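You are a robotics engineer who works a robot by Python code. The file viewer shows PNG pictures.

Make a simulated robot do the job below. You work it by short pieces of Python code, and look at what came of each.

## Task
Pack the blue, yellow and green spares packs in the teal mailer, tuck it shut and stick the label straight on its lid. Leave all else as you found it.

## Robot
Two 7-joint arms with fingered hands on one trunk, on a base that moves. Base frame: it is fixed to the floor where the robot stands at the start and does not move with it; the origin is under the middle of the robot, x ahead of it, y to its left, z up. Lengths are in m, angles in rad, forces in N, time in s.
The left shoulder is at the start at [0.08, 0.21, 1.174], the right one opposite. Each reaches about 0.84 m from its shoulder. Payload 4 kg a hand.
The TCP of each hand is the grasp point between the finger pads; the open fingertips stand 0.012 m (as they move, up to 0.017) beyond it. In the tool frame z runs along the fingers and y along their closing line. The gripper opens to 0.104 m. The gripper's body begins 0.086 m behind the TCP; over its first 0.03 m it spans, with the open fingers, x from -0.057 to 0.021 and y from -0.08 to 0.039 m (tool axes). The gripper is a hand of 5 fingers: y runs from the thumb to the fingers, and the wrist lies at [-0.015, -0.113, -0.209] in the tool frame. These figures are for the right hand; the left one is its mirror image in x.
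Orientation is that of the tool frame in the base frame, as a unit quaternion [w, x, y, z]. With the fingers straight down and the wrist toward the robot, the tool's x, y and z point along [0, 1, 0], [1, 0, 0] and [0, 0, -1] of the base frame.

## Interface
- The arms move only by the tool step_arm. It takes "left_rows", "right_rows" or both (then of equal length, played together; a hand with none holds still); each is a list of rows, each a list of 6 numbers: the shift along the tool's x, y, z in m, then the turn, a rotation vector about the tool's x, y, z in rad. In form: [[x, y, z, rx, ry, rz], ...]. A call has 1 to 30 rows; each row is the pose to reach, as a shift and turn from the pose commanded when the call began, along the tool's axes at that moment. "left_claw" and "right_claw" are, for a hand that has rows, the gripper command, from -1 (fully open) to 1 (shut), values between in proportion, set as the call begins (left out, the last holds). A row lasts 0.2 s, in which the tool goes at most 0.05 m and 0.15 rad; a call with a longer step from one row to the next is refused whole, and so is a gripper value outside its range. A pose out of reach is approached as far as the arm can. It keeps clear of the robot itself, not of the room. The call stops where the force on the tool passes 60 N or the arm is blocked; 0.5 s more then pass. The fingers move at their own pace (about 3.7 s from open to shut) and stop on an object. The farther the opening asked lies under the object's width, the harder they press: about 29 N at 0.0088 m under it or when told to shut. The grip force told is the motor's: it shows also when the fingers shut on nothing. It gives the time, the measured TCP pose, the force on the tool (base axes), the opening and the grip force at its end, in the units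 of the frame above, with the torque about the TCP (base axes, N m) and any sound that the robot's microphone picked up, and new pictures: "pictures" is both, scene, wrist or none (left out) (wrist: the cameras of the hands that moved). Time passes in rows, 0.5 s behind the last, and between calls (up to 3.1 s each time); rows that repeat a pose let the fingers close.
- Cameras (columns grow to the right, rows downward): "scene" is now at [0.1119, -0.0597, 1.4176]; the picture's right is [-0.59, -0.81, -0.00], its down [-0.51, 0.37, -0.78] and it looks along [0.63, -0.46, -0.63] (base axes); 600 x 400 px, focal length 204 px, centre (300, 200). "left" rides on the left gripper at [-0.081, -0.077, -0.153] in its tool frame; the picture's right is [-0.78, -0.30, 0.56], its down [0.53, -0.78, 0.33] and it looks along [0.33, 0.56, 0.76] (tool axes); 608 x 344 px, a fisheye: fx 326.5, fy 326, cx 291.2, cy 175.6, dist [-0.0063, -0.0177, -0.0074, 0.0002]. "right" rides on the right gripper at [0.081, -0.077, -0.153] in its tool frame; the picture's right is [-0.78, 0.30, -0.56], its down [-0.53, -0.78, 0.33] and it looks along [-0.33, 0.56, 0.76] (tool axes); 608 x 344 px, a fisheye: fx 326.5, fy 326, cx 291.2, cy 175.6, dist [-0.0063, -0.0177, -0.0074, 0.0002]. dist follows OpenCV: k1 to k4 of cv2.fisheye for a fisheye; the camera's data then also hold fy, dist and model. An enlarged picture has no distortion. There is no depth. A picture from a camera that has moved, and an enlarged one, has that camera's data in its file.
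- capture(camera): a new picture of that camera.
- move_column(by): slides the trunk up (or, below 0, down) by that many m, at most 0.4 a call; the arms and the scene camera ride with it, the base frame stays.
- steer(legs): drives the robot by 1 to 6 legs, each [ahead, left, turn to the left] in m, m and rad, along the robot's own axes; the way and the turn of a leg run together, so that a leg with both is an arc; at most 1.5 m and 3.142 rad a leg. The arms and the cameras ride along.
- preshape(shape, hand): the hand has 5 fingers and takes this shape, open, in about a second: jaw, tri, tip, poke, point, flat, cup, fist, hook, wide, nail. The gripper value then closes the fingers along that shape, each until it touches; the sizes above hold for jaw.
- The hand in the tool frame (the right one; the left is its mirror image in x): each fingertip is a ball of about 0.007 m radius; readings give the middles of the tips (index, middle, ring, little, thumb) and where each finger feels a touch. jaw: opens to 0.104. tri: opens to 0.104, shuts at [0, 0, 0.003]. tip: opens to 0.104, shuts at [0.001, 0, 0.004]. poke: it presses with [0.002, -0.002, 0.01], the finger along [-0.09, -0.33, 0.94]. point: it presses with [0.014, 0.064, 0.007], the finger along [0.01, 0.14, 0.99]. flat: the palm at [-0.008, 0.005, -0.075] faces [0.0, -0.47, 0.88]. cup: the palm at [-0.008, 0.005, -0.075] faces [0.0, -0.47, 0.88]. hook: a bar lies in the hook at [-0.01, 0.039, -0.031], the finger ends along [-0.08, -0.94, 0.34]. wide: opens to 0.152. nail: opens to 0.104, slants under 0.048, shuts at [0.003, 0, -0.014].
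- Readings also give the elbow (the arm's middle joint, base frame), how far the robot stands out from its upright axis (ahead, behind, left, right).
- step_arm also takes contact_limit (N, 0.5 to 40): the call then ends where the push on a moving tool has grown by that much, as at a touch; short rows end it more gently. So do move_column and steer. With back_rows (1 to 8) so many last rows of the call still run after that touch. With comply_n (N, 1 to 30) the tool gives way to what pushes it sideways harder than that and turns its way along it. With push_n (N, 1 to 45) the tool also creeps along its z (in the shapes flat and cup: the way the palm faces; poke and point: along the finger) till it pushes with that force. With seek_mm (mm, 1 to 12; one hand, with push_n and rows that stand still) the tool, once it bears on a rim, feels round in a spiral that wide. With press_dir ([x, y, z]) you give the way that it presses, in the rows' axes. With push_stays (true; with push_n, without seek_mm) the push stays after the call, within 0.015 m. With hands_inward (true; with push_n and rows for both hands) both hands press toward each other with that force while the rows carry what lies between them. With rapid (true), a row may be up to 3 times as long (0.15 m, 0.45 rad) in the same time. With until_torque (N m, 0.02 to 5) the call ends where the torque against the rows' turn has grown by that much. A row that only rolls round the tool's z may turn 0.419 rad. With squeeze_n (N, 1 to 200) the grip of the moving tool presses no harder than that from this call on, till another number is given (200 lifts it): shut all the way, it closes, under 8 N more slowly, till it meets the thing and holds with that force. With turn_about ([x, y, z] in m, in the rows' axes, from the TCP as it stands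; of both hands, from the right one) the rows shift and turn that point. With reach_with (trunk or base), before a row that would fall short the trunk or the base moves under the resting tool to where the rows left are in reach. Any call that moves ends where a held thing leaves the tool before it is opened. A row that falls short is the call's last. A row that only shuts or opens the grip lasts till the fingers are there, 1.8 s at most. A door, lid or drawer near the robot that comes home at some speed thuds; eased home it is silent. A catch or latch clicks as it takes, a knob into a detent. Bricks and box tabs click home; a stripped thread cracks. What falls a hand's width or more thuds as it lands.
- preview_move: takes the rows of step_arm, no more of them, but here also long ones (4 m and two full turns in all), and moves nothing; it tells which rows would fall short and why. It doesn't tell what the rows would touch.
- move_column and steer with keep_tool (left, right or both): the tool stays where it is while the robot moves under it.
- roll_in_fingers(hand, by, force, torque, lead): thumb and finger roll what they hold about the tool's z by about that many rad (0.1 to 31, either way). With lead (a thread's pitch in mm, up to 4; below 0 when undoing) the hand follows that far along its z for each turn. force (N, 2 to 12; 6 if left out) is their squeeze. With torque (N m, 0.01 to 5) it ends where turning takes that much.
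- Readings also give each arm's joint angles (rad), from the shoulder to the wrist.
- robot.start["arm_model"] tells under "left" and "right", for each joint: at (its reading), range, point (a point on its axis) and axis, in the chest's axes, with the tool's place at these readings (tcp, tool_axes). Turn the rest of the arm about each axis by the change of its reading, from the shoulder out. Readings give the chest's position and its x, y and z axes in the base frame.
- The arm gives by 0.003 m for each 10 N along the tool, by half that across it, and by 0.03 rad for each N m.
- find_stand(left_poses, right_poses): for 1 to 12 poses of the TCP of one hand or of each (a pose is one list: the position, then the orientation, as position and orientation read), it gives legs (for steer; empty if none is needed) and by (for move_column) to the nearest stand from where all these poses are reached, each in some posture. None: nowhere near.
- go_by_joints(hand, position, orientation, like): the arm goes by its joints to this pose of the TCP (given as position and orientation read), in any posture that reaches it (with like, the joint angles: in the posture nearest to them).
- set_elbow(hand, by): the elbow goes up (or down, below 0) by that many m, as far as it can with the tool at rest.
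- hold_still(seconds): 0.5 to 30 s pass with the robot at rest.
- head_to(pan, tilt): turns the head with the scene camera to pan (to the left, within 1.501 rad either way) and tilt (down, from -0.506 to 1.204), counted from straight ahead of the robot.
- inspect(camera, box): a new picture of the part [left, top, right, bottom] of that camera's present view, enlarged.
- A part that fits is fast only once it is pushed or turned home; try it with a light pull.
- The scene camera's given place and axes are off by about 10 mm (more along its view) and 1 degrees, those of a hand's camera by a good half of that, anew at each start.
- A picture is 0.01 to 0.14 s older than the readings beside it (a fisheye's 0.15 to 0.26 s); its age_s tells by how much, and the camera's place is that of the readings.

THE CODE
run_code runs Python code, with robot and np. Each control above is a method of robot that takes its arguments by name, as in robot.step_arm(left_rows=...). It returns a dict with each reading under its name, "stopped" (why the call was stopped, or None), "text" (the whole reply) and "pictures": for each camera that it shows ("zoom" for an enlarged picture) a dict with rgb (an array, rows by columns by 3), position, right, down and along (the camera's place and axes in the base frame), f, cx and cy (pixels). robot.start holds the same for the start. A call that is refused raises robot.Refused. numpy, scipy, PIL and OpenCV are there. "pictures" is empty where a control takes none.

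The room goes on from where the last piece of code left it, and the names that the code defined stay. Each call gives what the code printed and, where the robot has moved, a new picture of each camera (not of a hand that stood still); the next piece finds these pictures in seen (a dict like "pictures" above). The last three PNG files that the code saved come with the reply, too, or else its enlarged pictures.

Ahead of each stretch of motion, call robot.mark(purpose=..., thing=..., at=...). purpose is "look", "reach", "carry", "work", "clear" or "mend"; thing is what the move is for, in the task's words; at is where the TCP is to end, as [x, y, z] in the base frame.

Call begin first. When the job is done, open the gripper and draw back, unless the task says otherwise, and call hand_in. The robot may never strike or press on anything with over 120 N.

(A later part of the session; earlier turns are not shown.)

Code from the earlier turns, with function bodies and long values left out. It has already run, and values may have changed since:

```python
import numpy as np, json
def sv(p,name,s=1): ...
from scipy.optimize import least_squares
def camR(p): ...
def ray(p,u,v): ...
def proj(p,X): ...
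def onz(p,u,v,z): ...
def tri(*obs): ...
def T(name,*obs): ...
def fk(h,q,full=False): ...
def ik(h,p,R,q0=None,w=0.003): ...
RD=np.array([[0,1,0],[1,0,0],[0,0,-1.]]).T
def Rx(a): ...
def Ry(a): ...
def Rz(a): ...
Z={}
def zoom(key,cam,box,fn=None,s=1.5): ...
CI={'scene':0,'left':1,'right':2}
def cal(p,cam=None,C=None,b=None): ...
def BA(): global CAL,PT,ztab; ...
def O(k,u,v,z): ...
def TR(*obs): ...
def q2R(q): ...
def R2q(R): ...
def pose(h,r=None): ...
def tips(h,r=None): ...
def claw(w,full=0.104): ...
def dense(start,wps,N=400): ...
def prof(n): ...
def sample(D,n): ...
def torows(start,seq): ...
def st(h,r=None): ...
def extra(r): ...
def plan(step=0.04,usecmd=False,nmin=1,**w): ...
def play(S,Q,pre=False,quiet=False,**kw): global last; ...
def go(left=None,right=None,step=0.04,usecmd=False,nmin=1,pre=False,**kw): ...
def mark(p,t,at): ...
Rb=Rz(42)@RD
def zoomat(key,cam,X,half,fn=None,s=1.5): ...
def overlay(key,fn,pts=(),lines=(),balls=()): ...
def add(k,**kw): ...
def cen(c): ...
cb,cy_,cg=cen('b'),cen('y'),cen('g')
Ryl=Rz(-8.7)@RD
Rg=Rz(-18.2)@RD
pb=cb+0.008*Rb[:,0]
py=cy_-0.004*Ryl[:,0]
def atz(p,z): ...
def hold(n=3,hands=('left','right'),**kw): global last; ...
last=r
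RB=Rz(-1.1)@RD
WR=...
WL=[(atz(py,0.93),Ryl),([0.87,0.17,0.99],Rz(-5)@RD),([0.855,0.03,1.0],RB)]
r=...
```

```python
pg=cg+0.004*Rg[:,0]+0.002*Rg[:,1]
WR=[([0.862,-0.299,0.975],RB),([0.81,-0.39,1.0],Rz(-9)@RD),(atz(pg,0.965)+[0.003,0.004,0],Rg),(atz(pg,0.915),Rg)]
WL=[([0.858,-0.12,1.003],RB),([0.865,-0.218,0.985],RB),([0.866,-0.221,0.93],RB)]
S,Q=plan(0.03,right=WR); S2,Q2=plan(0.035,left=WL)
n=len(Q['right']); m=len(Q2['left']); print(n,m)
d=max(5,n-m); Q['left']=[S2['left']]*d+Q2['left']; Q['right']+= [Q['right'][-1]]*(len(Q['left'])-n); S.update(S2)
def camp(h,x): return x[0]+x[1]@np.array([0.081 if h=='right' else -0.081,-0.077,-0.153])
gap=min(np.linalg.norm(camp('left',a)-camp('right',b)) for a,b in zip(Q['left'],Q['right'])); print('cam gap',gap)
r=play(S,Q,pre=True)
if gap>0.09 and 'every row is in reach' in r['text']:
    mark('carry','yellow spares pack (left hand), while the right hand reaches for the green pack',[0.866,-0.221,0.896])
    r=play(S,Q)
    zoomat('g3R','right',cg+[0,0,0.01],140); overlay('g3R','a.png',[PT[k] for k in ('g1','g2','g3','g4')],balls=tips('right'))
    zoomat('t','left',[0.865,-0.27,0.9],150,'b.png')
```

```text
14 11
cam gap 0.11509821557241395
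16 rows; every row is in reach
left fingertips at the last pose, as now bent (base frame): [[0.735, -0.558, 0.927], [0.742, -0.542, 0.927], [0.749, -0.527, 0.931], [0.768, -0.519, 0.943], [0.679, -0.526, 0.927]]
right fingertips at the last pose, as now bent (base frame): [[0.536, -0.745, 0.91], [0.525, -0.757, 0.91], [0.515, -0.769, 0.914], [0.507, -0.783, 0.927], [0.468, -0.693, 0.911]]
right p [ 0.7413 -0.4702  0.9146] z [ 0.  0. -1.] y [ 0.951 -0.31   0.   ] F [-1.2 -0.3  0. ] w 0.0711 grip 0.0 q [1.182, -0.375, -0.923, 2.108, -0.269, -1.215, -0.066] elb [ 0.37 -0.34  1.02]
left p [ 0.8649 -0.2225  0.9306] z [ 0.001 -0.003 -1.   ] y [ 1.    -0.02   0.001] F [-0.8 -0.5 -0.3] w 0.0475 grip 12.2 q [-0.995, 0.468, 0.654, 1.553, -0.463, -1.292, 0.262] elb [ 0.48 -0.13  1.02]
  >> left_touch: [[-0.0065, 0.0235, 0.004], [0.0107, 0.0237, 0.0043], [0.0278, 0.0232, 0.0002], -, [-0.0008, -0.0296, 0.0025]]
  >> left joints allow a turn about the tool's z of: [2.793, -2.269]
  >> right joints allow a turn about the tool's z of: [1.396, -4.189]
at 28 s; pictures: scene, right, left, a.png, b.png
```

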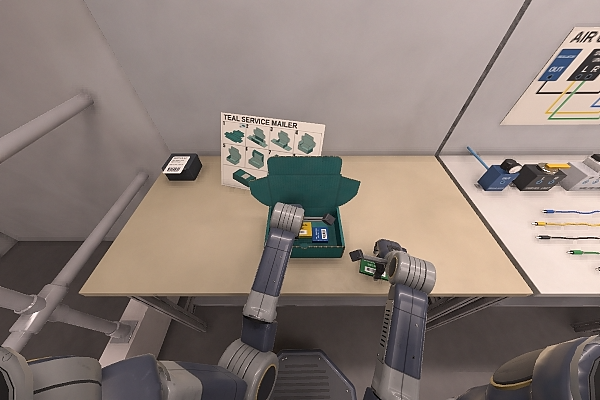

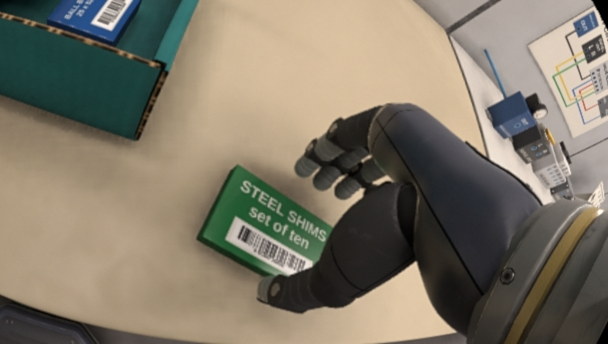

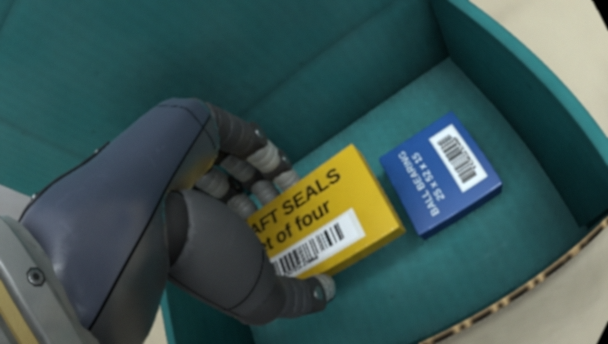

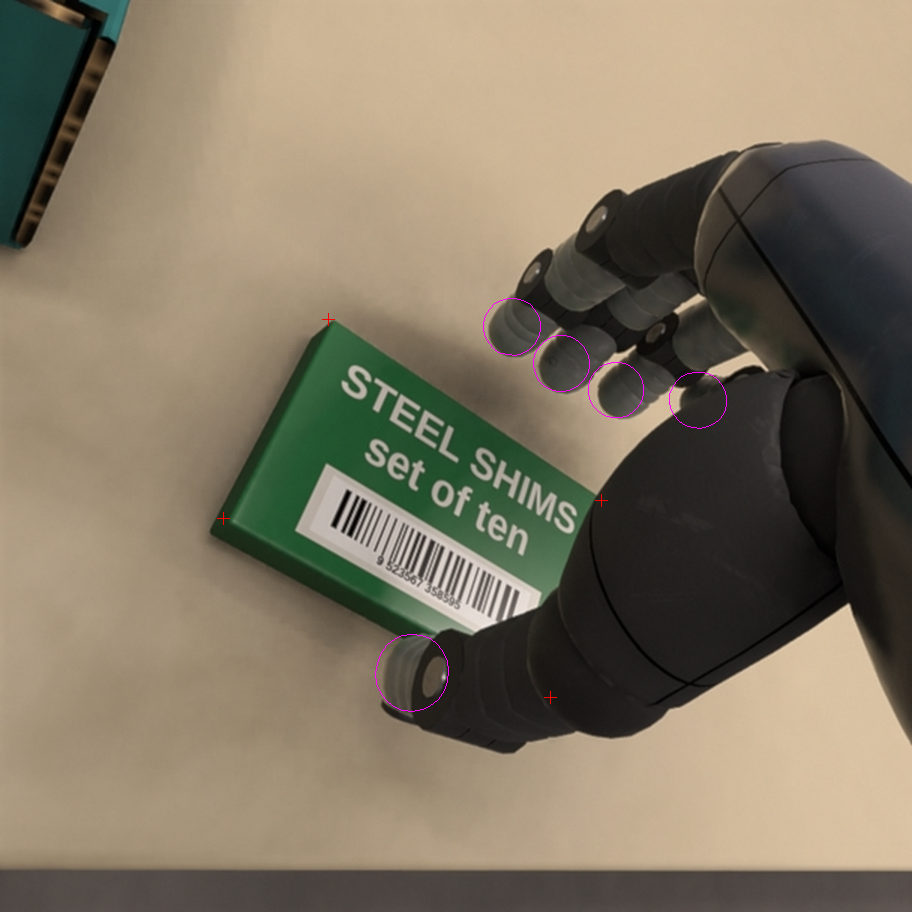

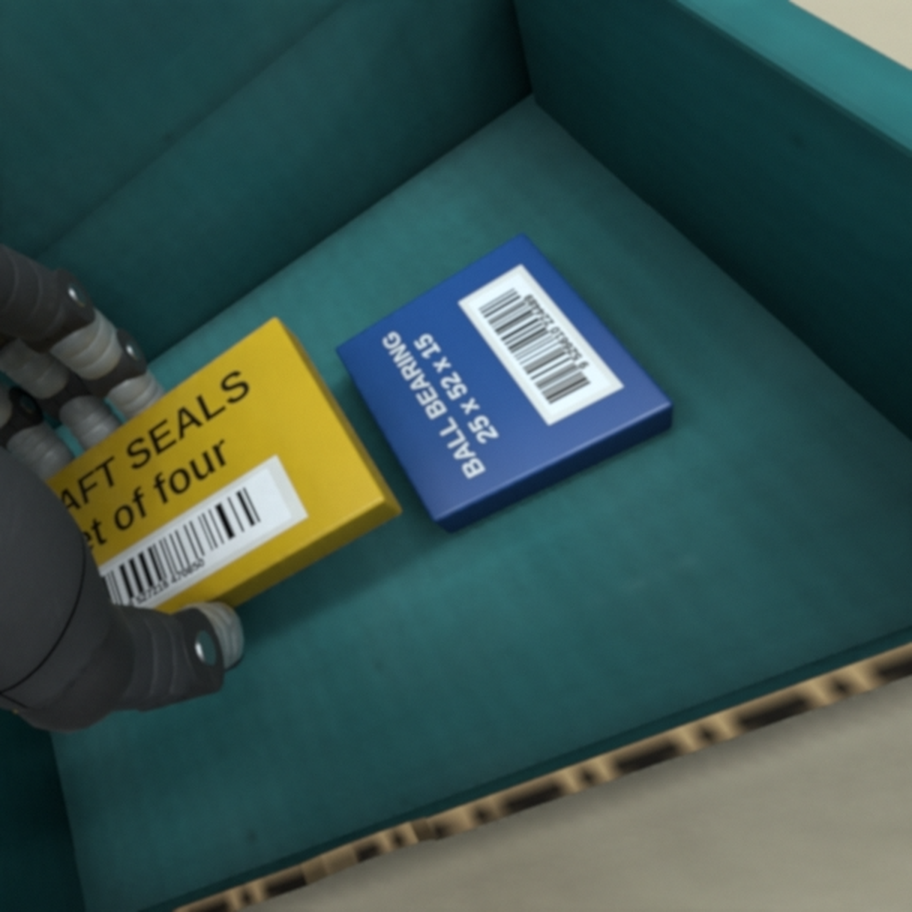

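```python
bl=[O('t',337,351,0.8995),O('t',436,521,0.8995)]; ye=[O('t',276,318,0.9305),O('t',387,499,0.9305)]
print(bl,ye,O('t',672,405,0.8995))
gp=min(y[1] for y in ye)-max(b[1] for b in bl); print('gap',gp)
vy=pose('left')[0][1]+(0.004-gp)
mark('carry','yellow spares pack',[0.866,vy,0.896])
r=go(left=[([0.866,vy,0.896],RB)],right=[(atz(pg,0.8925),Rg)],step=0.006,contact_limit=4)
if pose('left')[0][2]<0.9 and pose('right')[0][2]<0.8945:
    mark('reach','green spares pack (right hand grips, left hand lets go of the yellow pack)',atz(pg,0.8925))
    r=hold(1,left_claw=claw(0.07),right_claw=1,squeeze_n=12)
```

```text
[array([ 0.8886, -0.2793,  0.8995]), array([ 0.8347, -0.2777,  0.8995])] [array([ 0.8884, -0.274 ,  0.9305]), array([ 0.835 , -0.2749,  0.9305])] [ 0.8328 -0.3319  0.8995]
gap 0.00280419694613665
left p [ 0.8656 -0.2213  0.8962] z [ 0.001 -0.003 -1.   ] y [ 1.    -0.02   0.001] F [ 0.2 -0.6 -0.2] w 0.0475 grip 12.1 q [-0.991, 0.419, 0.658, 1.485, -0.445, -1.192, 0.302] elb [ 0.48 -0.12  1.01]
right p [ 0.744  -0.4663  0.8919] z [ 0.  0. -1.] y [ 0.951 -0.31   0.   ] F [-1.1  0.8  0. ] w 0.0711 grip 0.0 q [1.161, -0.403, -0.883, 2.047, -0.271, -1.126, -0.07] elb [ 0.37 -0.33  1.02]
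  >> left_touch: [[-0.006, 0.0243, 0.0042], [0.0111, 0.0235, 0.0042], [0.0275, 0.0246, -0.0004], -, [-0.0004, -0.03, 0.0029]]
  >> left joints allow a turn about the tool's z of: [2.618, -2.094]
  >> right joints allow a turn about the tool's z of: [1.396, -4.189]
left p [ 0.8656 -0.2213  0.8965] z [ 0.001 -0.003 -1.   ] y [ 1.    -0.02   0.001] F [-0.2 -0.6  0.1] w 0.0722 grip 0.0 q [-0.991, 0.419, 0.658, 1.485, -0.445, -1.194, 0.302] elb [ 0.48 -0.12  1.01]
   tips [[-0.0053, 0.0418, 0.0042], [0.0109, 0.0418, 0.0038], [0.0271, 0.0429, 0.0012], [0.0429, 0.0444, -0.0124], [0.0003, -0.0431, 0.003]]
right p [ 0.744  -0.4664  0.892 ] z [ 0.001 -0.001 -1.   ] y [ 0.951 -0.31   0.002] F [-0.3 -0.3  0.3] w 0.0471 grip 11.7 q [1.161, -0.403, -0.881, 2.047, -0.271, -1.126, -0.07] elb [ 0.37 -0.33  1.02]
   tips [[0.0058, 0.0292, 0.0041], [-0.0108, 0.0296, 0.004], [-0.028, 0.0296, 0.0005], [-0.0437, 0.0256, -0.0117], [0.0005, -0.0355, 0.0037]]
  >> left_mean force: [0.06, 0.0, -0.27]
  >> right_mean force: [0.1, -0.18, -0.14]
  >> right_touch: [[0.0064, 0.0246, 0.0039], [-0.0104, 0.0241, 0.0039], [-0.0285, 0.0239, -0.0006], -, [0.0004, -0.0306, 0.0027]]
  >> left joints allow a turn about the tool's z of: [2.618, -2.094]
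  >> right joints allow a turn about the tool's z of: [1.396, -4.189]
at 32 s; pictures: scene, right, left
```

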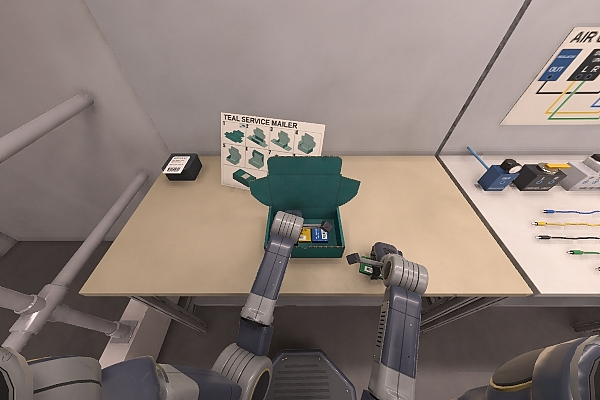

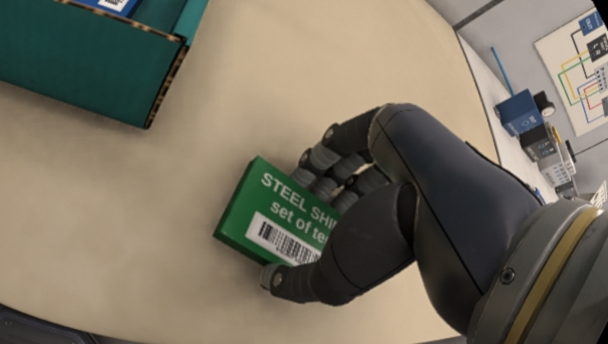

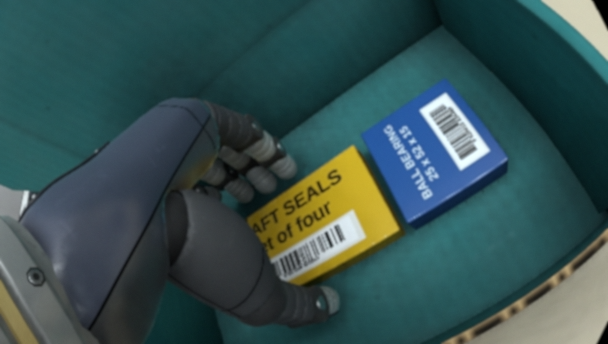

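```python
HB=np.array([0.940,-0.2505,0.9535]); YB=-1.0
def B(a,s,h): return HB+Rz(YB)@np.array([-a,s,h])      # a: toward robot, s: left, h: up from hinge
def toB(X): d=(np.array(X)-HB)@Rz(YB); return d*np.array([-1,1,1])
SG={'left':1,'right':-1}; SW=0.111; LD=0.1535; LF=0.069
def Rside(h,rho,yaw=0,pitch=0): return Rz(YB)@Ry(-pitch)@Rz(SG[h]*yaw)@Rx(-SG[h]*rho)@RD
def bytip(h,X,R,i=0,tip=None): return (np.array(X)-R@np.array(last[h+'_fingertips'][i] if tip is None else tip),R)
Rl=Rside('left',60)
WL=[([0.862,-0.219,0.975],RB),([0.855,-0.12,1.02],Rside('left',20)),([0.875,-0.035,1.04],Rside('left',50)),bytip('left',B(-0.02,SW+0.095,0.088),Rl),bytip('left',B(-0.022,SW+0.05,0.085),Rl)]
WR=[(atz(pg,0.95),Rg),([0.79,-0.40,0.998],Rz(-11)@RD),([0.85,-0.28,1.0],Rz(-3)@RD),([0.865,-0.222,0.975],RB),([0.866,-0.219,0.93],RB)]
S,Q=plan(0.035,left=WL,right=WR)
gap=min(np.linalg.norm(camp('left',a)-camp('right',b)) for a,b in zip(Q['left'],Q['right'])); print('cam gap',gap)
for (p,R) in Q['left']: print(toB(p+R@np.array(last['left_fingertips'][0])).round(3),end=' ')
r=play(S,Q,pre=True)
if gap>0.09 and 'every row is in reach' in r['text']:
    mark('carry','green spares pack',[0.866,-0.219,0.909])
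    r=play(S,Q)
    r=go(right=[([0.866,-0.219,0.9085],RB)],step=0.005,contact_limit=4)
    zoomat('t','scene',B(0.02,0.08,0.07),55,'a.png',2)
```

```text
cam gap 0.11269261902833674
[ 0.034  0.023 -0.048] [ 0.035  0.023 -0.02 ] [0.036 0.024 0.013] [0.039 0.038 0.034] [0.042 0.069 0.048] [0.044 0.101 0.058] [0.046 0.128 0.066] [0.045 0.15  0.073] [0.043 0.172 0.078] [0.039 0.191 0.083] [0.033 0.203 0.086] [0.026 0.208 0.088] [-0.005  0.207  0.088] [-0.021  0.195  0.087] [-0.022  0.171  0.086] [-0.022  0.161  0.085] 16 rows; every row is in reach
left fingertips at the last pose, as now bent (base frame): [[0.855, -0.459, 1.039], [0.859, -0.451, 1.025], [0.864, -0.441, 1.012], [0.873, -0.423, 1.006], [0.779, -0.421, 1.035]]
right fingertips at the last pose, as now bent (base frame): [[0.743, -0.549, 0.925], [0.736, -0.564, 0.925], [0.729, -0.58, 0.929], [0.719, -0.592, 0.941], [0.681, -0.526, 0.927]]
left p [ 0.9248 -0.0822  1.0345] z [-0.015 -0.861 -0.508] y [ 1.    -0.017 -0.001] F [-0.2  0.1  0.8] w 0.0723 grip 0.0 q [-0.365, 0.782, 1.187, 1.382, 0.449, -1.71, -0.265] elb [ 0.61 -0.11  1.08]
right p [ 0.8669 -0.2214  0.9308] z [-0.007  0.    -1.   ] y [ 1.    -0.029 -0.007] F [ 0.2 -0.4 -0.4] w 0.0465 grip 12.1 q [0.12, 0.679, -1.072, 1.489, 0.059, -1.461, 0.997] elb [ 0.61 -0.48  1.06]
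  >> right_touch: [[0.0059, 0.024, 0.0039], [-0.0106, 0.023, 0.0042], [-0.0281, 0.024, -0.0003], -, [-0.0004, -0.0311, 0.0027]]
  >> left joints allow a turn about the tool's z of: [1.571, -2.443]
  >> right joints allow a turn about the tool's z of: [1.92, -2.618]
right p [ 0.8667 -0.2206  0.9091] z [ 0.  0. -1.] y [ 1.    -0.011  0.   ] F [ 0.4 -1.4 -0.4] w 0.0472 grip 12.0 q [0.133, 0.653, -1.108, 1.452, 0.038, -1.391, 1.009] elb [ 0.6  -0.48  1.05]
STOPPED stopped in row 7 (right hand): the force on the tool changed by as much as was asked; the commanded pose now lies on the row's line, as far along as the tool got
  >> right_touch: [[0.0062, 0.0236, 0.0035], [-0.0111, 0.0248, 0.0039], [-0.0286, 0.0232, 0.0002], -, [-0.0001, -0.031, 0.0028]]
  >> right joints allow a turn about the tool's z of: [1.92, -2.618]
  >> stopped in row 7 (right hand): the force on the tool changed by as much as was asked; the commanded pose now lies on the row's line, as far along as the tool got
at 39 s; pictures: scene, right, left, a.png
```

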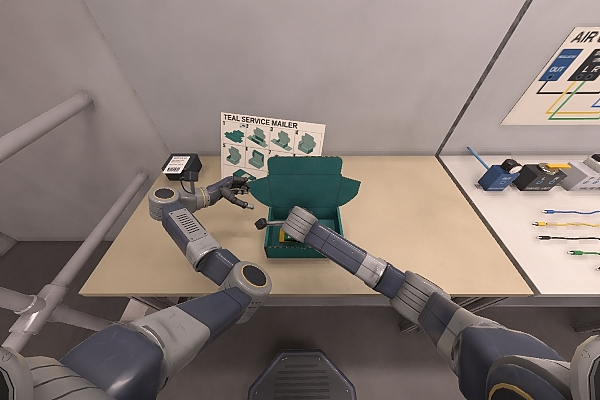

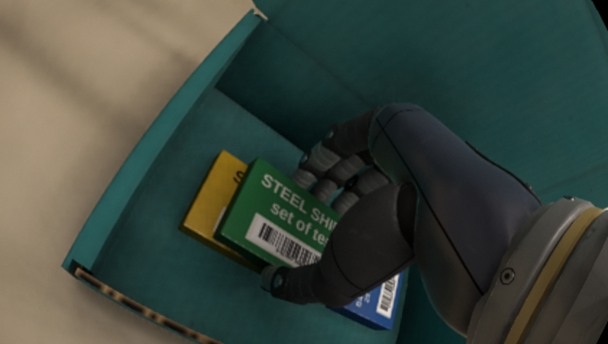

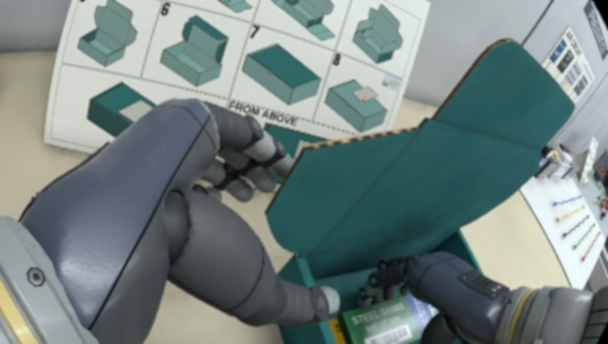

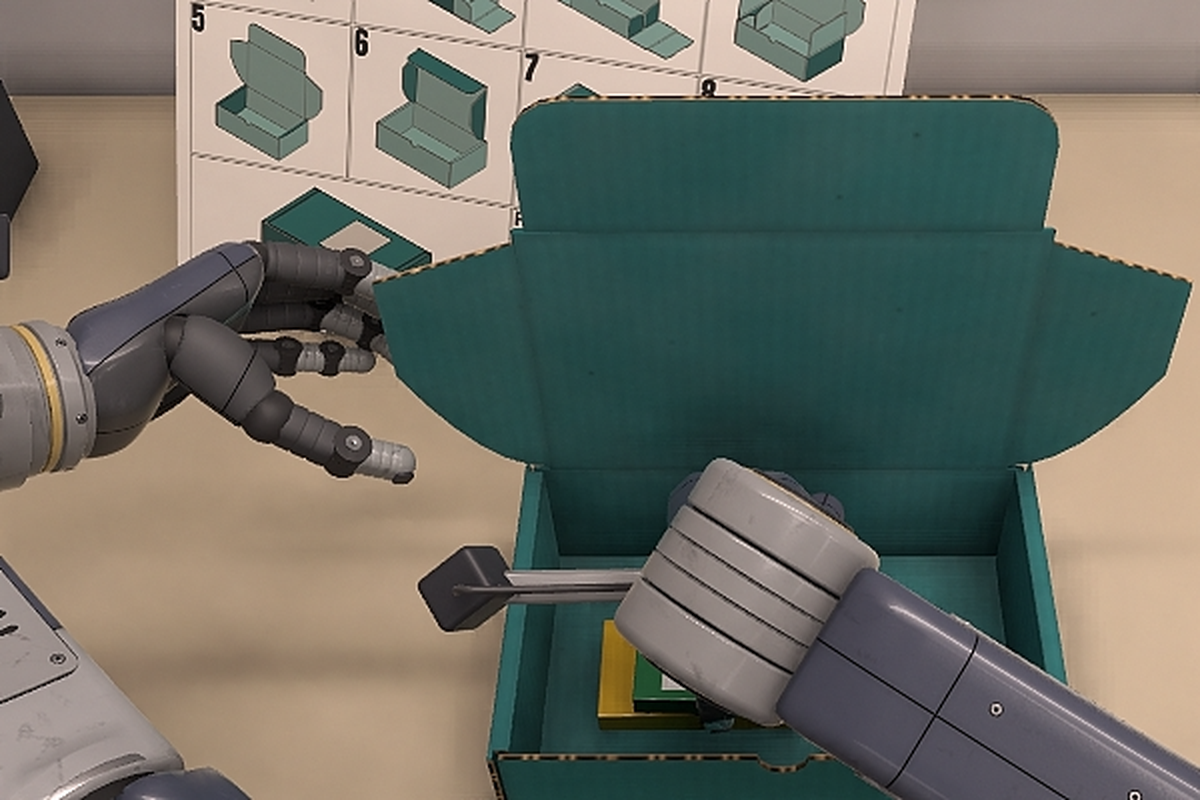

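```python
mark('clear','green spares pack',pose('right')[0])
r=hold(1,('right',),right_claw=claw(0.072))
Rs=Rside('right',0,0,40)
tg=bytip('right',B(0.012,-0.05,0.10),Rs)
mark('reach','mailer lid (to steady it)',tg[0])
r=go(right=[([0.864,-0.226,0.965],RB),(tg[0]+[-0.02,0.005,-0.003],Rside('right',0,0,36)),tg],step=0.035)
print(toB(tips('right')))
def lidpts(th,pl,pr,ps):
    t=np.radians(th); e=np.array([np.cos(t),0,np.sin(t)]); n=np.array([np.sin(t),0,-np.cos(t)]); sy=np.array([0,1.,0])
    D={}
    for k,sg,ph in (('L',1,pl),('R',-1,pr)):
        w=np.cos(np.radians(ph))*sg*sy+np.sin(np.radians(ph))*n; o=sg*SW*sy
        D['h'+k]=o; D['c'+k]=o+LD*e
        for i,(r_,h_) in enumerate([(0,0.1475),(0.065,0.1255),(0.065,0.0685),(0.046,0.033),(0.032,0.014),(0.014,0.003)]): D['w%s%d'%(k,i)]=o+r_*w+h_*e
        f=np.cos(np.radians(ps))*e+np.sin(np.radians(ps))*n
        D['f'+k+'0']=sg*0.107*sy+LD*e; D['f'+k+'1']=sg*0.103*sy+LD*e+0.05*f; D['f'+k+'2']=sg*0.085*sy+LD*e+LF*f
    return {k:B(*v) for k,v in D.items()}
def wire(*ang):
    D=lidpts(*ang); L=[[D[k] for k in ('hL','cL','cR','hR','hL')],[D[k] for k in ('fL0','fL1','fL2','fR2','fR1','fR0')]]
    for k in 'LR': L.append([D['w%s%d'%(k,i)] for i in range(6)]+[D['h'+k]])
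    L.append([B(0,0.1245,0),B(0.1583,0.1245,0),B(0.1583,0.1245,-0.073),B(0.1583,-0.1245,-0.073),B(0.1583,-0.1245,0),B(0,-0.1245,0)])
    return L
def look(ang,cams=('scene','left','right'),at=None,half=(58,165,165)):
    at=B(0.04,0,0.07) if at is None else at
    for c,fn in zip(cams,('a.png','b.png','c.png')):
        k='v'+c[0].upper(); zoomat(k,c,at,half[CI[c]],s=2 if c=='scene' else 1.5)
        overlay(k,fn,lines=wire(*ang) if ang else (),balls=np.r_[tips('left'),tips('right')] if c=='scene' else ())
look((90,0,0,0))
```

```text
right p [ 0.8657 -0.2192  0.9088] z [ 0.  0. -1.] y [ 1.    -0.011  0.   ] F [-0.1 -0.9 -0.2] w 0.0717 grip 0.1 q [0.136, 0.649, -1.11, 1.452, 0.037, -1.389, 1.007] elb [ 0.6  -0.48  1.05]
   tips [[0.0059, 0.0439, 0.0041], [-0.0106, 0.0427, 0.0039], [-0.0279, 0.0423, -0.0003], [-0.0425, 0.0428, -0.013], [0.0005, -0.0448, 0.0028]]
  >> left_mean force: [-0.11, 0.25, 0.16]
  >> right_mean force: [0.06, -0.23, 0.24]
  >> right joints allow a turn about the tool's z of: [1.92, -2.618]
right p [ 0.8913 -0.3072  1.0274] z [ 0.643 -0.008 -0.766] y [ 0.766 -0.015  0.643] F [ 0.2  0.3 -0.4] w 0.0719 grip 0.0 q [0.831, 0.367, -1.576, 1.874, -0.712, -1.005, 1.068] elb [ 0.49 -0.54  1.02]
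  >> right joints allow a turn about the tool's z of: [3.665, -1.571]
[[ 0.0115 -0.0517  0.099 ]
 [ 0.0125 -0.0682  0.0983]
 [ 0.0155 -0.0855  0.1012]
 [ 0.024  -0.0997  0.1102]
 [ 0.0793 -0.0581  0.0434]]
at 43 s; pictures: scene, right, a.png, b.png, c.png
```

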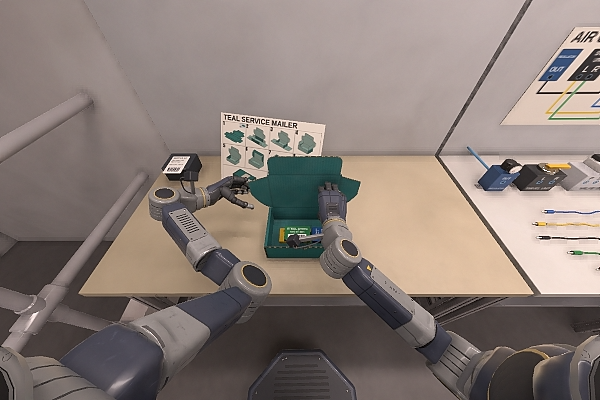

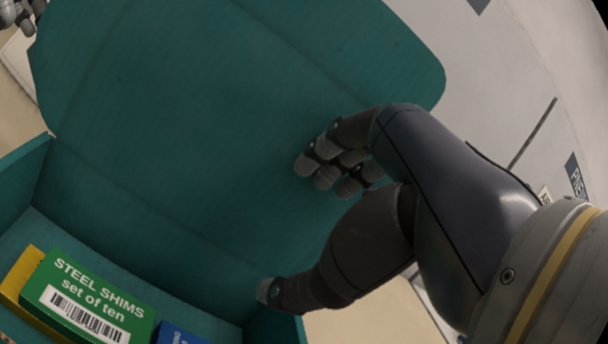

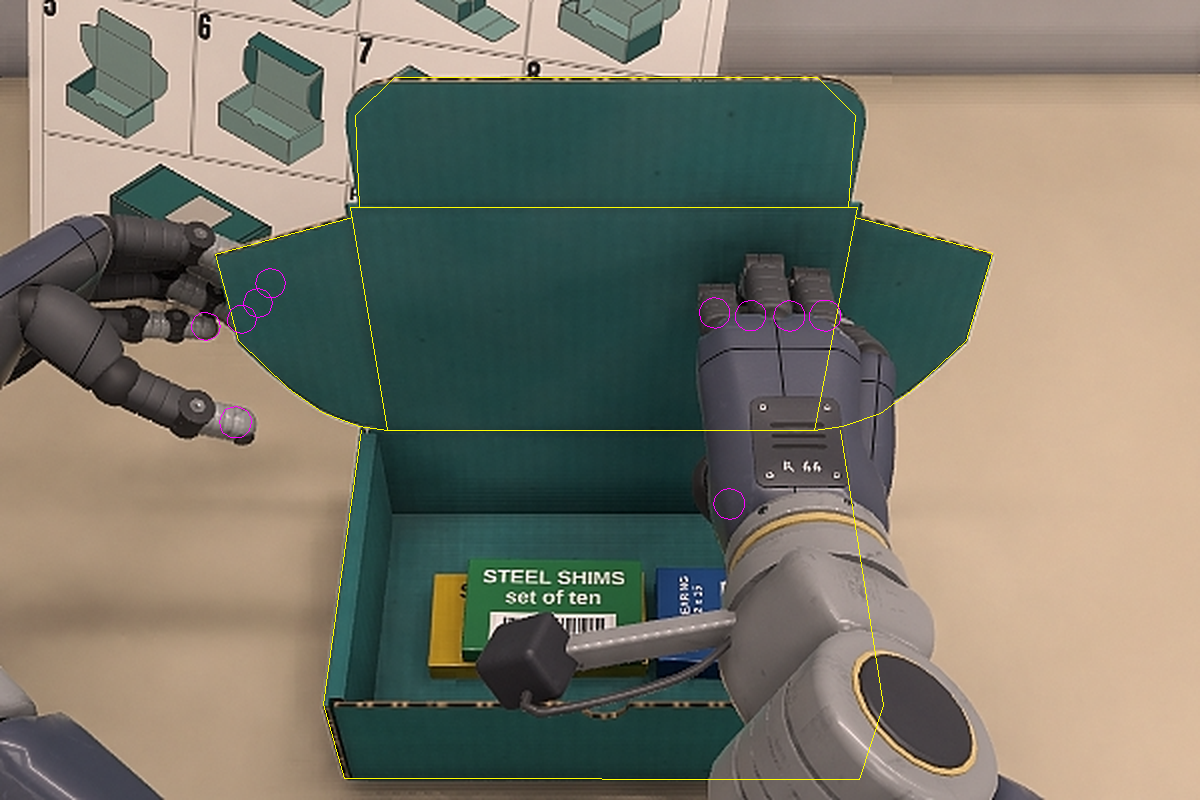

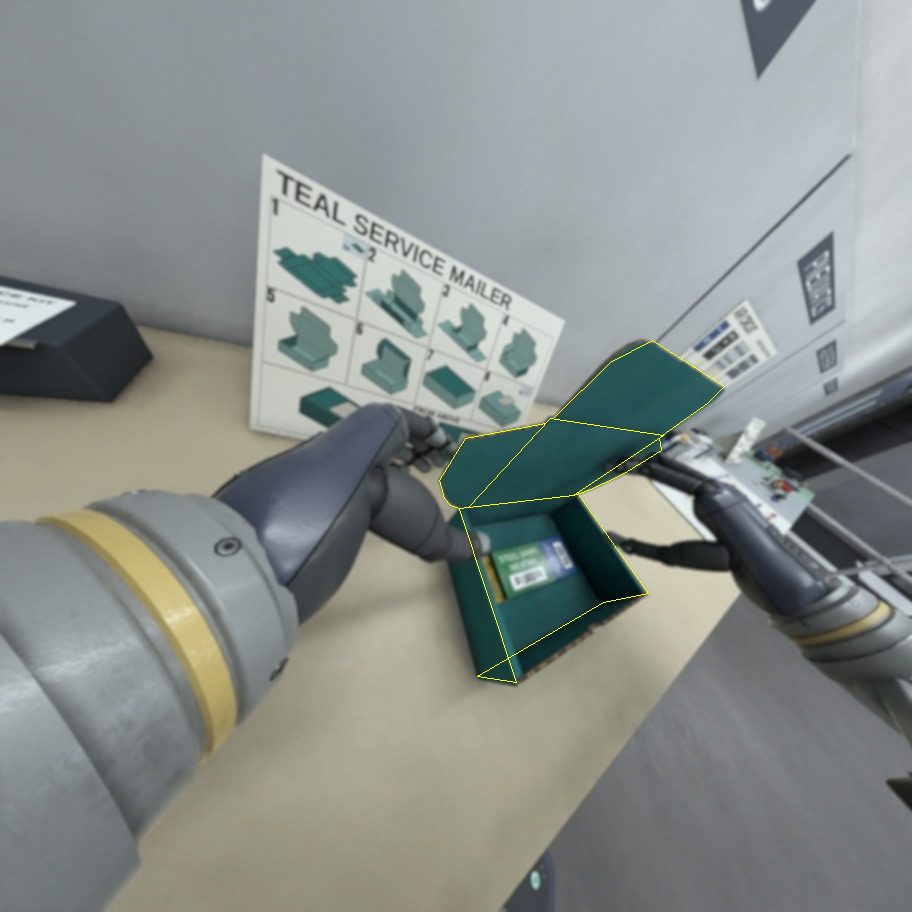

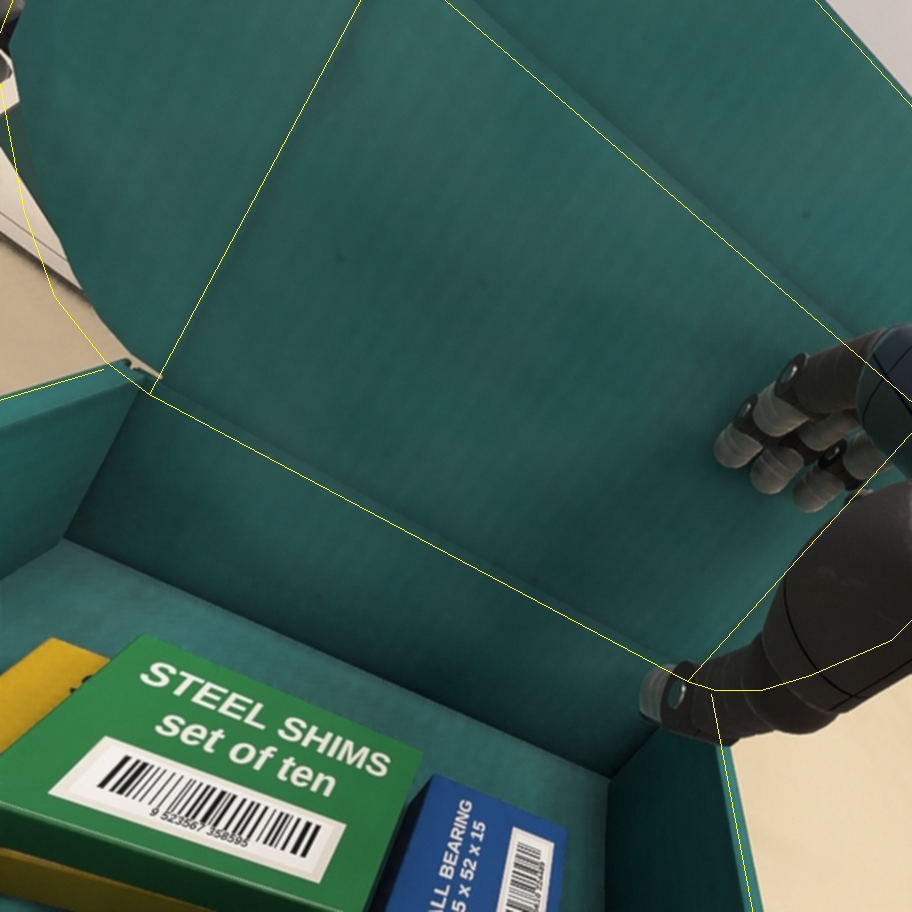

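```python
def wingtip(h,ph,th=90,r=0.048,hh=0.085,d=0.0085):
    t=np.radians(th); e=np.array([np.cos(t),0,np.sin(t)]); n=np.array([np.sin(t),0,-np.cos(t)]); sy=SG[h]*np.array([0,1.,0]); p=np.radians(ph)
    return B(*(SW*sy+hh*e+r*(np.cos(p)*sy+np.sin(p)*n)+d*(np.sin(p)*sy-np.cos(p)*n)))
def wingpose(h,ph,th=90,**k): return bytip(h,wingtip(h,ph,th,**k),Rside(h,60,20*np.clip(ph,0,140)/130))
W=[wingpose('left',p,89) for p in (0,15,30,45,60,70)]
mark('work','left wing of the mailer lid',W[-1][0])
r=go(left=W,step=0.01)
look((89,70,0,0),cams=('scene','left'),half=(58,120,0),at=B(0.04,0.07,0.07))
```

```text
left p [ 0.8551 -0.1138  1.0358] z [ 0.144 -0.855 -0.498] y [ 0.986  0.168 -0.004] F [0.2 1.  0.2] w 0.0717 grip 0.0 q [-0.873, 0.559, 1.511, 1.819, 0.574, -1.576, -0.075] elb [ 0.52 -0.16  1.04]
  >> left_touch: [[-0.007, 0.0368, 0.0049], -, -, -, -]
  >> right_touch: [[0.0104, 0.0454, 0.0103], -, -, -, -]
  >> left joints allow a turn about the tool's z of: [3.142, -3.142]
at 45 s; pictures: scene, left, a.png, b.png
```

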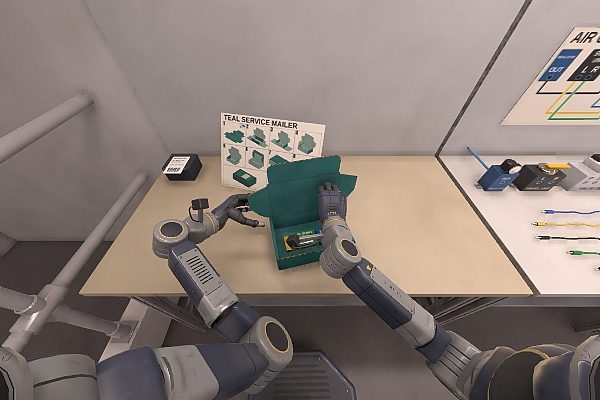

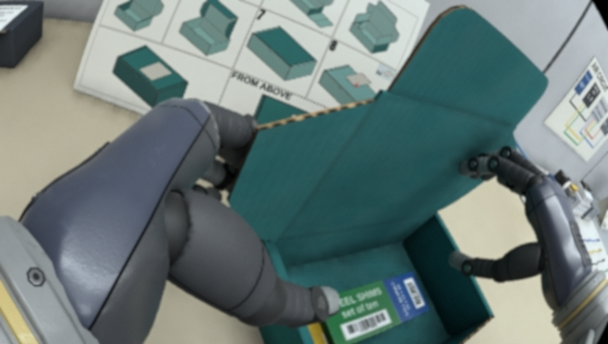

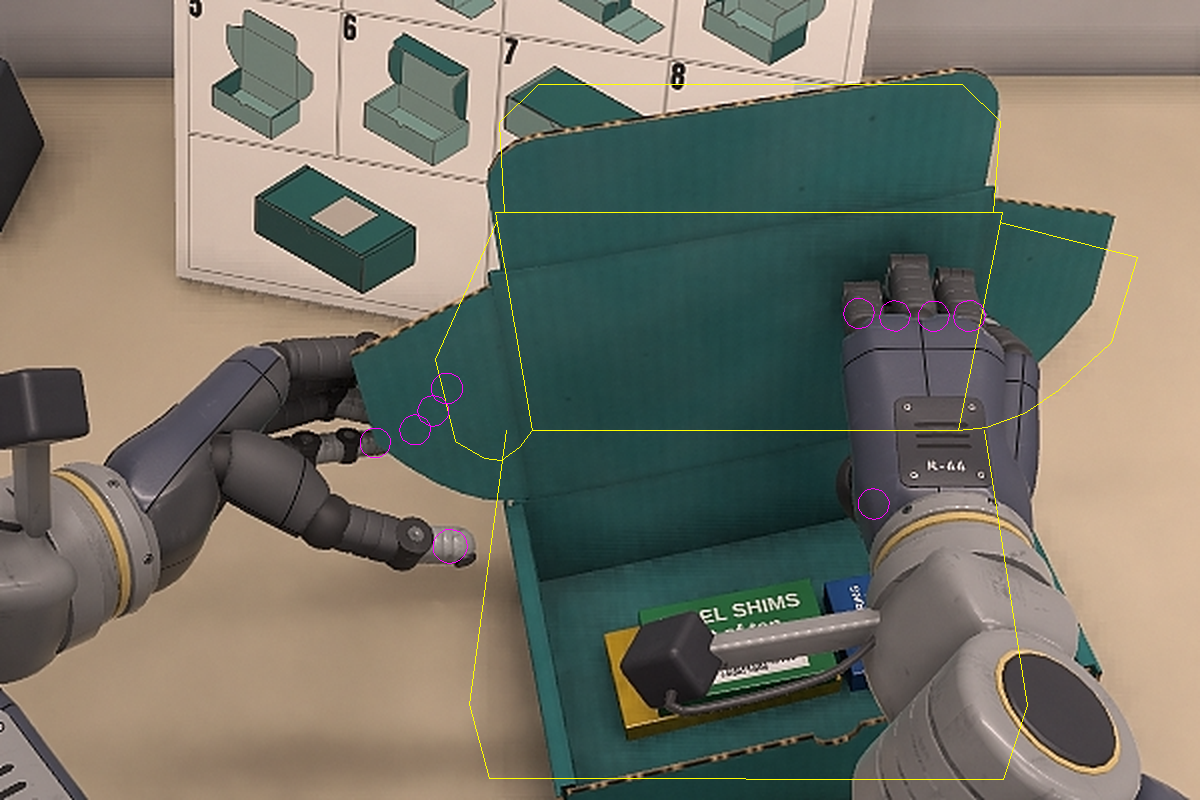

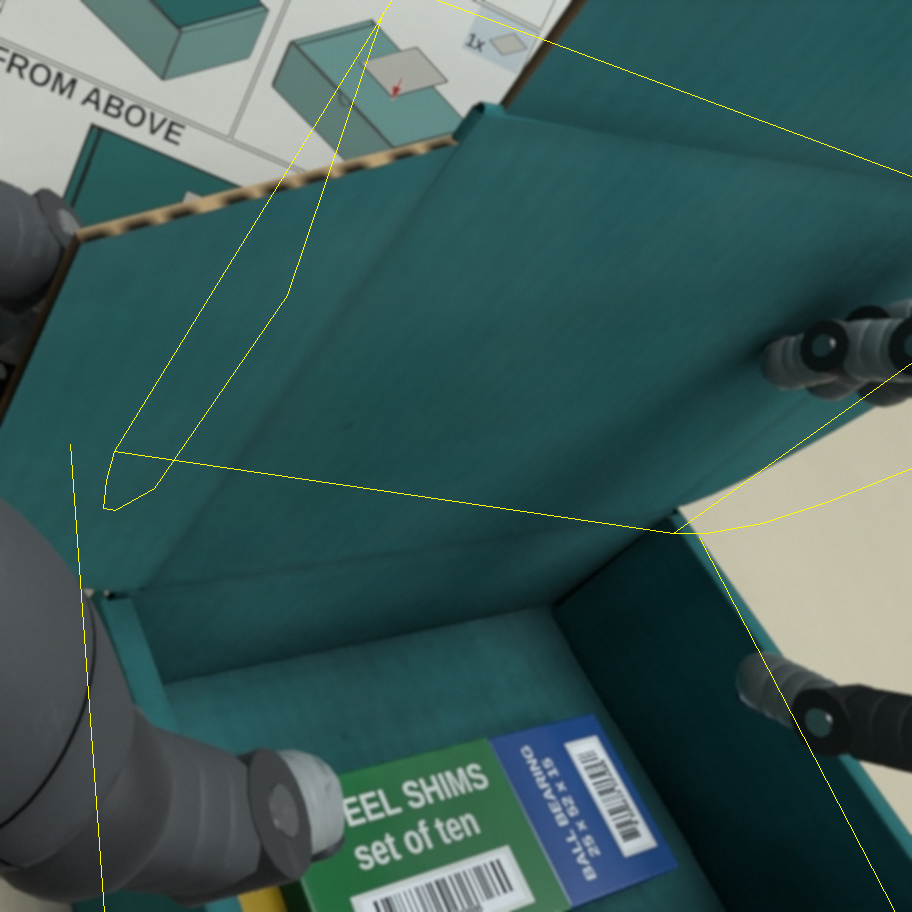

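```python
def boxpts():
    return dict(FLt=B(0.1583,0.1245,0),FRt=B(0.1583,-0.1245,0),FLb=B(0.1583,0.1245,-0.073),FRb=B(0.1583,-0.1245,-0.073),BLt=B(-0.0015,0.1245,0),BRt=B(-0.0015,-0.1245,0),
                BLin=B(0.002,0.1155,-0.0695),BRin=B(0.002,-0.1155,-0.0695),notch=B(0.1555,0,-0.008),BLb=B(-0.0015,0.1245,-0.073),BRb=B(-0.0015,-0.1245,-0.073))
ANG=np.array([90.,0,0,0])
def fit(**obs):
    global HB,YB,ANG
    x0=np.r_[HB[:2],YB,ANG]
    def f(x,show=False):
        global HB,YB
        HB=np.array([x[0],x[1],HB[2]]); YB=x[2]; D=lidpts(*x[3:]); D.update(boxpts()); res=[]
        for k,o in obs.items():
            p=cal(Z[k]); s=Z[k]['s']
            for n,(u,v) in o.items():
                o_,d=ray(p,u/s,v/s)
                if n.startswith('edge'):
                    m=np.cross(d,D['fL2']-D['fR2']); m/=np.linalg.norm(m); e=m*(m@(D['fL2']-o_))
                else: e=D[n]-o_; e=e-d*(e@d)
                res+=list(e*1000)
                if show: print(k,n,round(np.linalg.norm(e)*1000,1),end='; ')
        return np.r_[res,(x-x0)*np.array([20,20,.03,.01,.01,.01,.01])]
    s=least_squares(f,x0,x_scale=[.01,.01,1,1,1,1,1],loss='soft_l1'); f(s.x,True); ANG=s.x[3:]; print('\nHB',HB,'yaw',round(YB,2),'ANG',ANG.round(1))
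ANG=np.array([89.,10,0,0])
fit(vS=dict(cL=(490,276),cR=(993,191),wL1=(351,356),wR1=(1116,215),wR2=(1091,305),BLt=(503,501),BLin=(541,580),FLt=(559,797),notch=(840,743),edge=(750,100)),vL=dict(wL1=(77,236),BLt=(86,592),BRin=(551,605)))
r=robot.hold_still(seconds=2); last=r; extra(r); print(r['left_wrist_torque'],r['right_wrist_torque'],r['left_ft_force'],r['right_ft_force'])
print(toB(tips('left')),toB(tips('right')))
```

```text
vS cL 1.3; vS cR 0.7; vS wL1 0.2; vS wR1 0.5; vS wR2 1.0; vS BLt 1.3; vS BLin 2.1; vS FLt 0.7; vS notch 4.1; vS edge 0.0; vL wL1 0.3; vL BLt 2.7; vL BRin 0.3; 
HB [ 0.922  -0.251   0.9535] yaw 13.06 ANG [90.9  3.1  0.6 -0.6]
  >> left_mean force: [0.82, 0.28, 0.2]
  >> left_touch: [[-0.0073, 0.036, 0.0048], -, -, -, -]
  >> right_mean force: [-0.67, 0.24, -0.04]
  >> right_touch: [[0.0095, 0.0475, 0.0112], -, -, -, -]
[0.0, -0.02, 0.05] [0.0, 0.0, -0.01] [1.1, 0.1, -0.1] [0.0, 0.3, -1.1]
[[-0.0077  0.1387  0.0855]
 [-0.0082  0.1471  0.0716]
 [-0.0099  0.1573  0.0589]
 [-0.0126  0.1769  0.0519]
 [ 0.0768  0.1476  0.0813]] [[ 0.0063 -0.0508  0.0994]
 [ 0.0113 -0.0665  0.0987]
 [ 0.0184 -0.0826  0.1016]
 [ 0.0301 -0.0943  0.1106]
 [ 0.0736 -0.0405  0.0438]]
at 47 s; pictures: scene
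```

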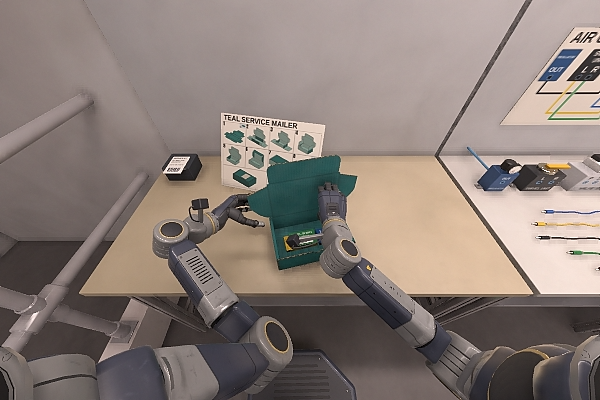

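```python
Rp=Rside('left',90,13,-25); Rf=Rside('right',0,0,10)
ftip=np.array([0.011,0.105,-0.02])
pl,Rl_=pose('left')
tgL=bytip('left',B(0.0,SW+0.11,0.09),Rp,tip=ftip)
WL=[(pl+Rz(YB)@np.array([0.008,0.05,0.0]),Rside('left',66,24,-3)),tgL]
WR=[(B(0.075,-0.03,0.14),Rside('right',0,5,28)),(B(0.09,0.011,0.237),Rf)]
S,Q=plan(0.03,left=WL,right=WR)
for (p,R),(p2,R2) in zip(Q['left'],Q['right']): print(toB(p+R@np.array(last['left_fingertips'][0])).round(3),toB(p+R@np.array(last['left_fingertips'][2])).round(3),toB(p2+R2@np.array(last['right_fingertips'][0])).round(3))
r=play(S,Q,pre=True)
```

```text
[-0.009  0.146  0.085] [-0.011  0.165  0.059] [ 0.009 -0.05   0.103]
[-0.012  0.161  0.085] [-0.012  0.179  0.058] [ 0.014 -0.047  0.112]
[-0.015  0.177  0.085] [-0.013  0.195  0.058] [ 0.02  -0.042  0.123]
[-0.016  0.19   0.085] [-0.013  0.207  0.057] [ 0.026 -0.038  0.134]
[-0.017  0.201  0.085] [-0.012  0.217  0.057] [ 0.031 -0.032  0.146]
[-0.016  0.208  0.084] [-0.009  0.223  0.056] [ 0.034 -0.027  0.159]
[-0.013  0.209  0.083] [-0.006  0.222  0.055] [ 0.038 -0.022  0.171]
[-0.008  0.207  0.087] [0.001 0.219 0.057] [ 0.04  -0.015  0.185]
[0.002 0.205 0.094] [0.011 0.214 0.064] [ 0.043 -0.008  0.198]
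[0.014 0.2   0.103] [0.025 0.207 0.074] [0.044 0.    0.212]
[0.028 0.193 0.115] [0.04  0.198 0.086] [0.045 0.008 0.226]
[0.039 0.186 0.125] [0.052 0.19  0.095] [0.046 0.014 0.236]
[0.044 0.183 0.128] [0.057 0.186 0.099] [0.046 0.017 0.241]
13 rows; every row is in reach
left fingertips at the last pose, as now bent (base frame): [[0.738, -0.402, 1.081], [0.731, -0.4, 1.066], [0.726, -0.396, 1.051], [0.719, -0.381, 1.038], [0.659, -0.406, 1.111]]
right fingertips at the last pose, as now bent (base frame): [[0.709, -0.563, 1.194], [0.706, -0.58, 1.194], [0.702, -0.597, 1.198], [0.697, -0.61, 1.209], [0.623, -0.554, 1.179]]
at 47 s; pictures: scene
```

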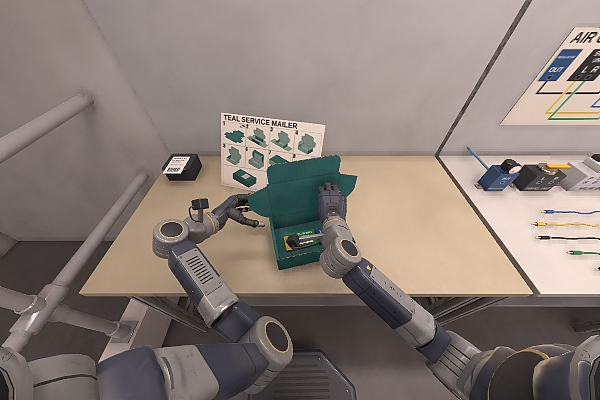

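```python
mark('reach','tuck flap of the mailer lid',WR[-1][0])
r=go(left=WL,right=WR,step=0.04)
r=robot.preshape(shape='flat',hand='right'); last=r; extra(r)
r=robot.preshape(shape='flat',hand='left'); last=r; extra(r)
for h in ('left','right'): print(r[h+'_fingertips']); print(toB(tips(h)))
look(tuple(ANG),half=(75,120,130),at=B(0.04,0.04,0.14))
```

```text
left p [ 0.7999 -0.0979  1.0926] z [ 0.419 -0.903 -0.097] y [ 0.81  0.42 -0.41] F [ 0.4 -0.3  0. ] w 0.0729 grip 0.2 q [-1.173, 0.763, 2.021, 2.171, 0.572, -1.686, 0.421] elb [ 0.49 -0.22  1.08]
right p [ 0.8315 -0.2603  1.1905] z [ 0.171  0.037 -0.984] y [0.96  0.217 0.176] F [-0.2  0.7  0.8] w 0.0722 grip 0.1 q [0.206, 1.148, -0.836, 1.948, 0.51, -1.911, 0.775] elb [ 0.69 -0.51  1.16]
  >> left joints allow a turn about the tool's z of: [3.665, -0.524]
  >> right joints allow a turn about the tool's z of: [1.396, -3.142]
[[-0.011, 0.0917, -0.0188], [0.0115, 0.0994, -0.0141], [0.032, 0.0948, -0.0209], [0.0534, 0.0712, -0.0296], [-0.0463, 0.0541, -0.0472]]
[[0.0025 0.2155 0.1128]
 [0.0043 0.2127 0.0888]
 [0.0185 0.2183 0.0728]
 [0.0502 0.2215 0.064 ]
 [0.0265 0.2346 0.1631]]
[[0.0121, 0.0962, -0.0249], [-0.0106, 0.1059, -0.0204], [-0.0337, 0.0981, -0.0245], [-0.0538, 0.0735, -0.0339], [0.0402, 0.0557, -0.0473]]
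[[-0.0001  0.0229  0.2783]
 [-0.0103  0.0001  0.2756]
 [-0.0018 -0.0229  0.2783]
 [ 0.0242 -0.0429  0.2832]
 [ 0.0435  0.0513  0.2932]]
at 52 s; pictures: scene, right, left, a.png, b.png, c.png
```

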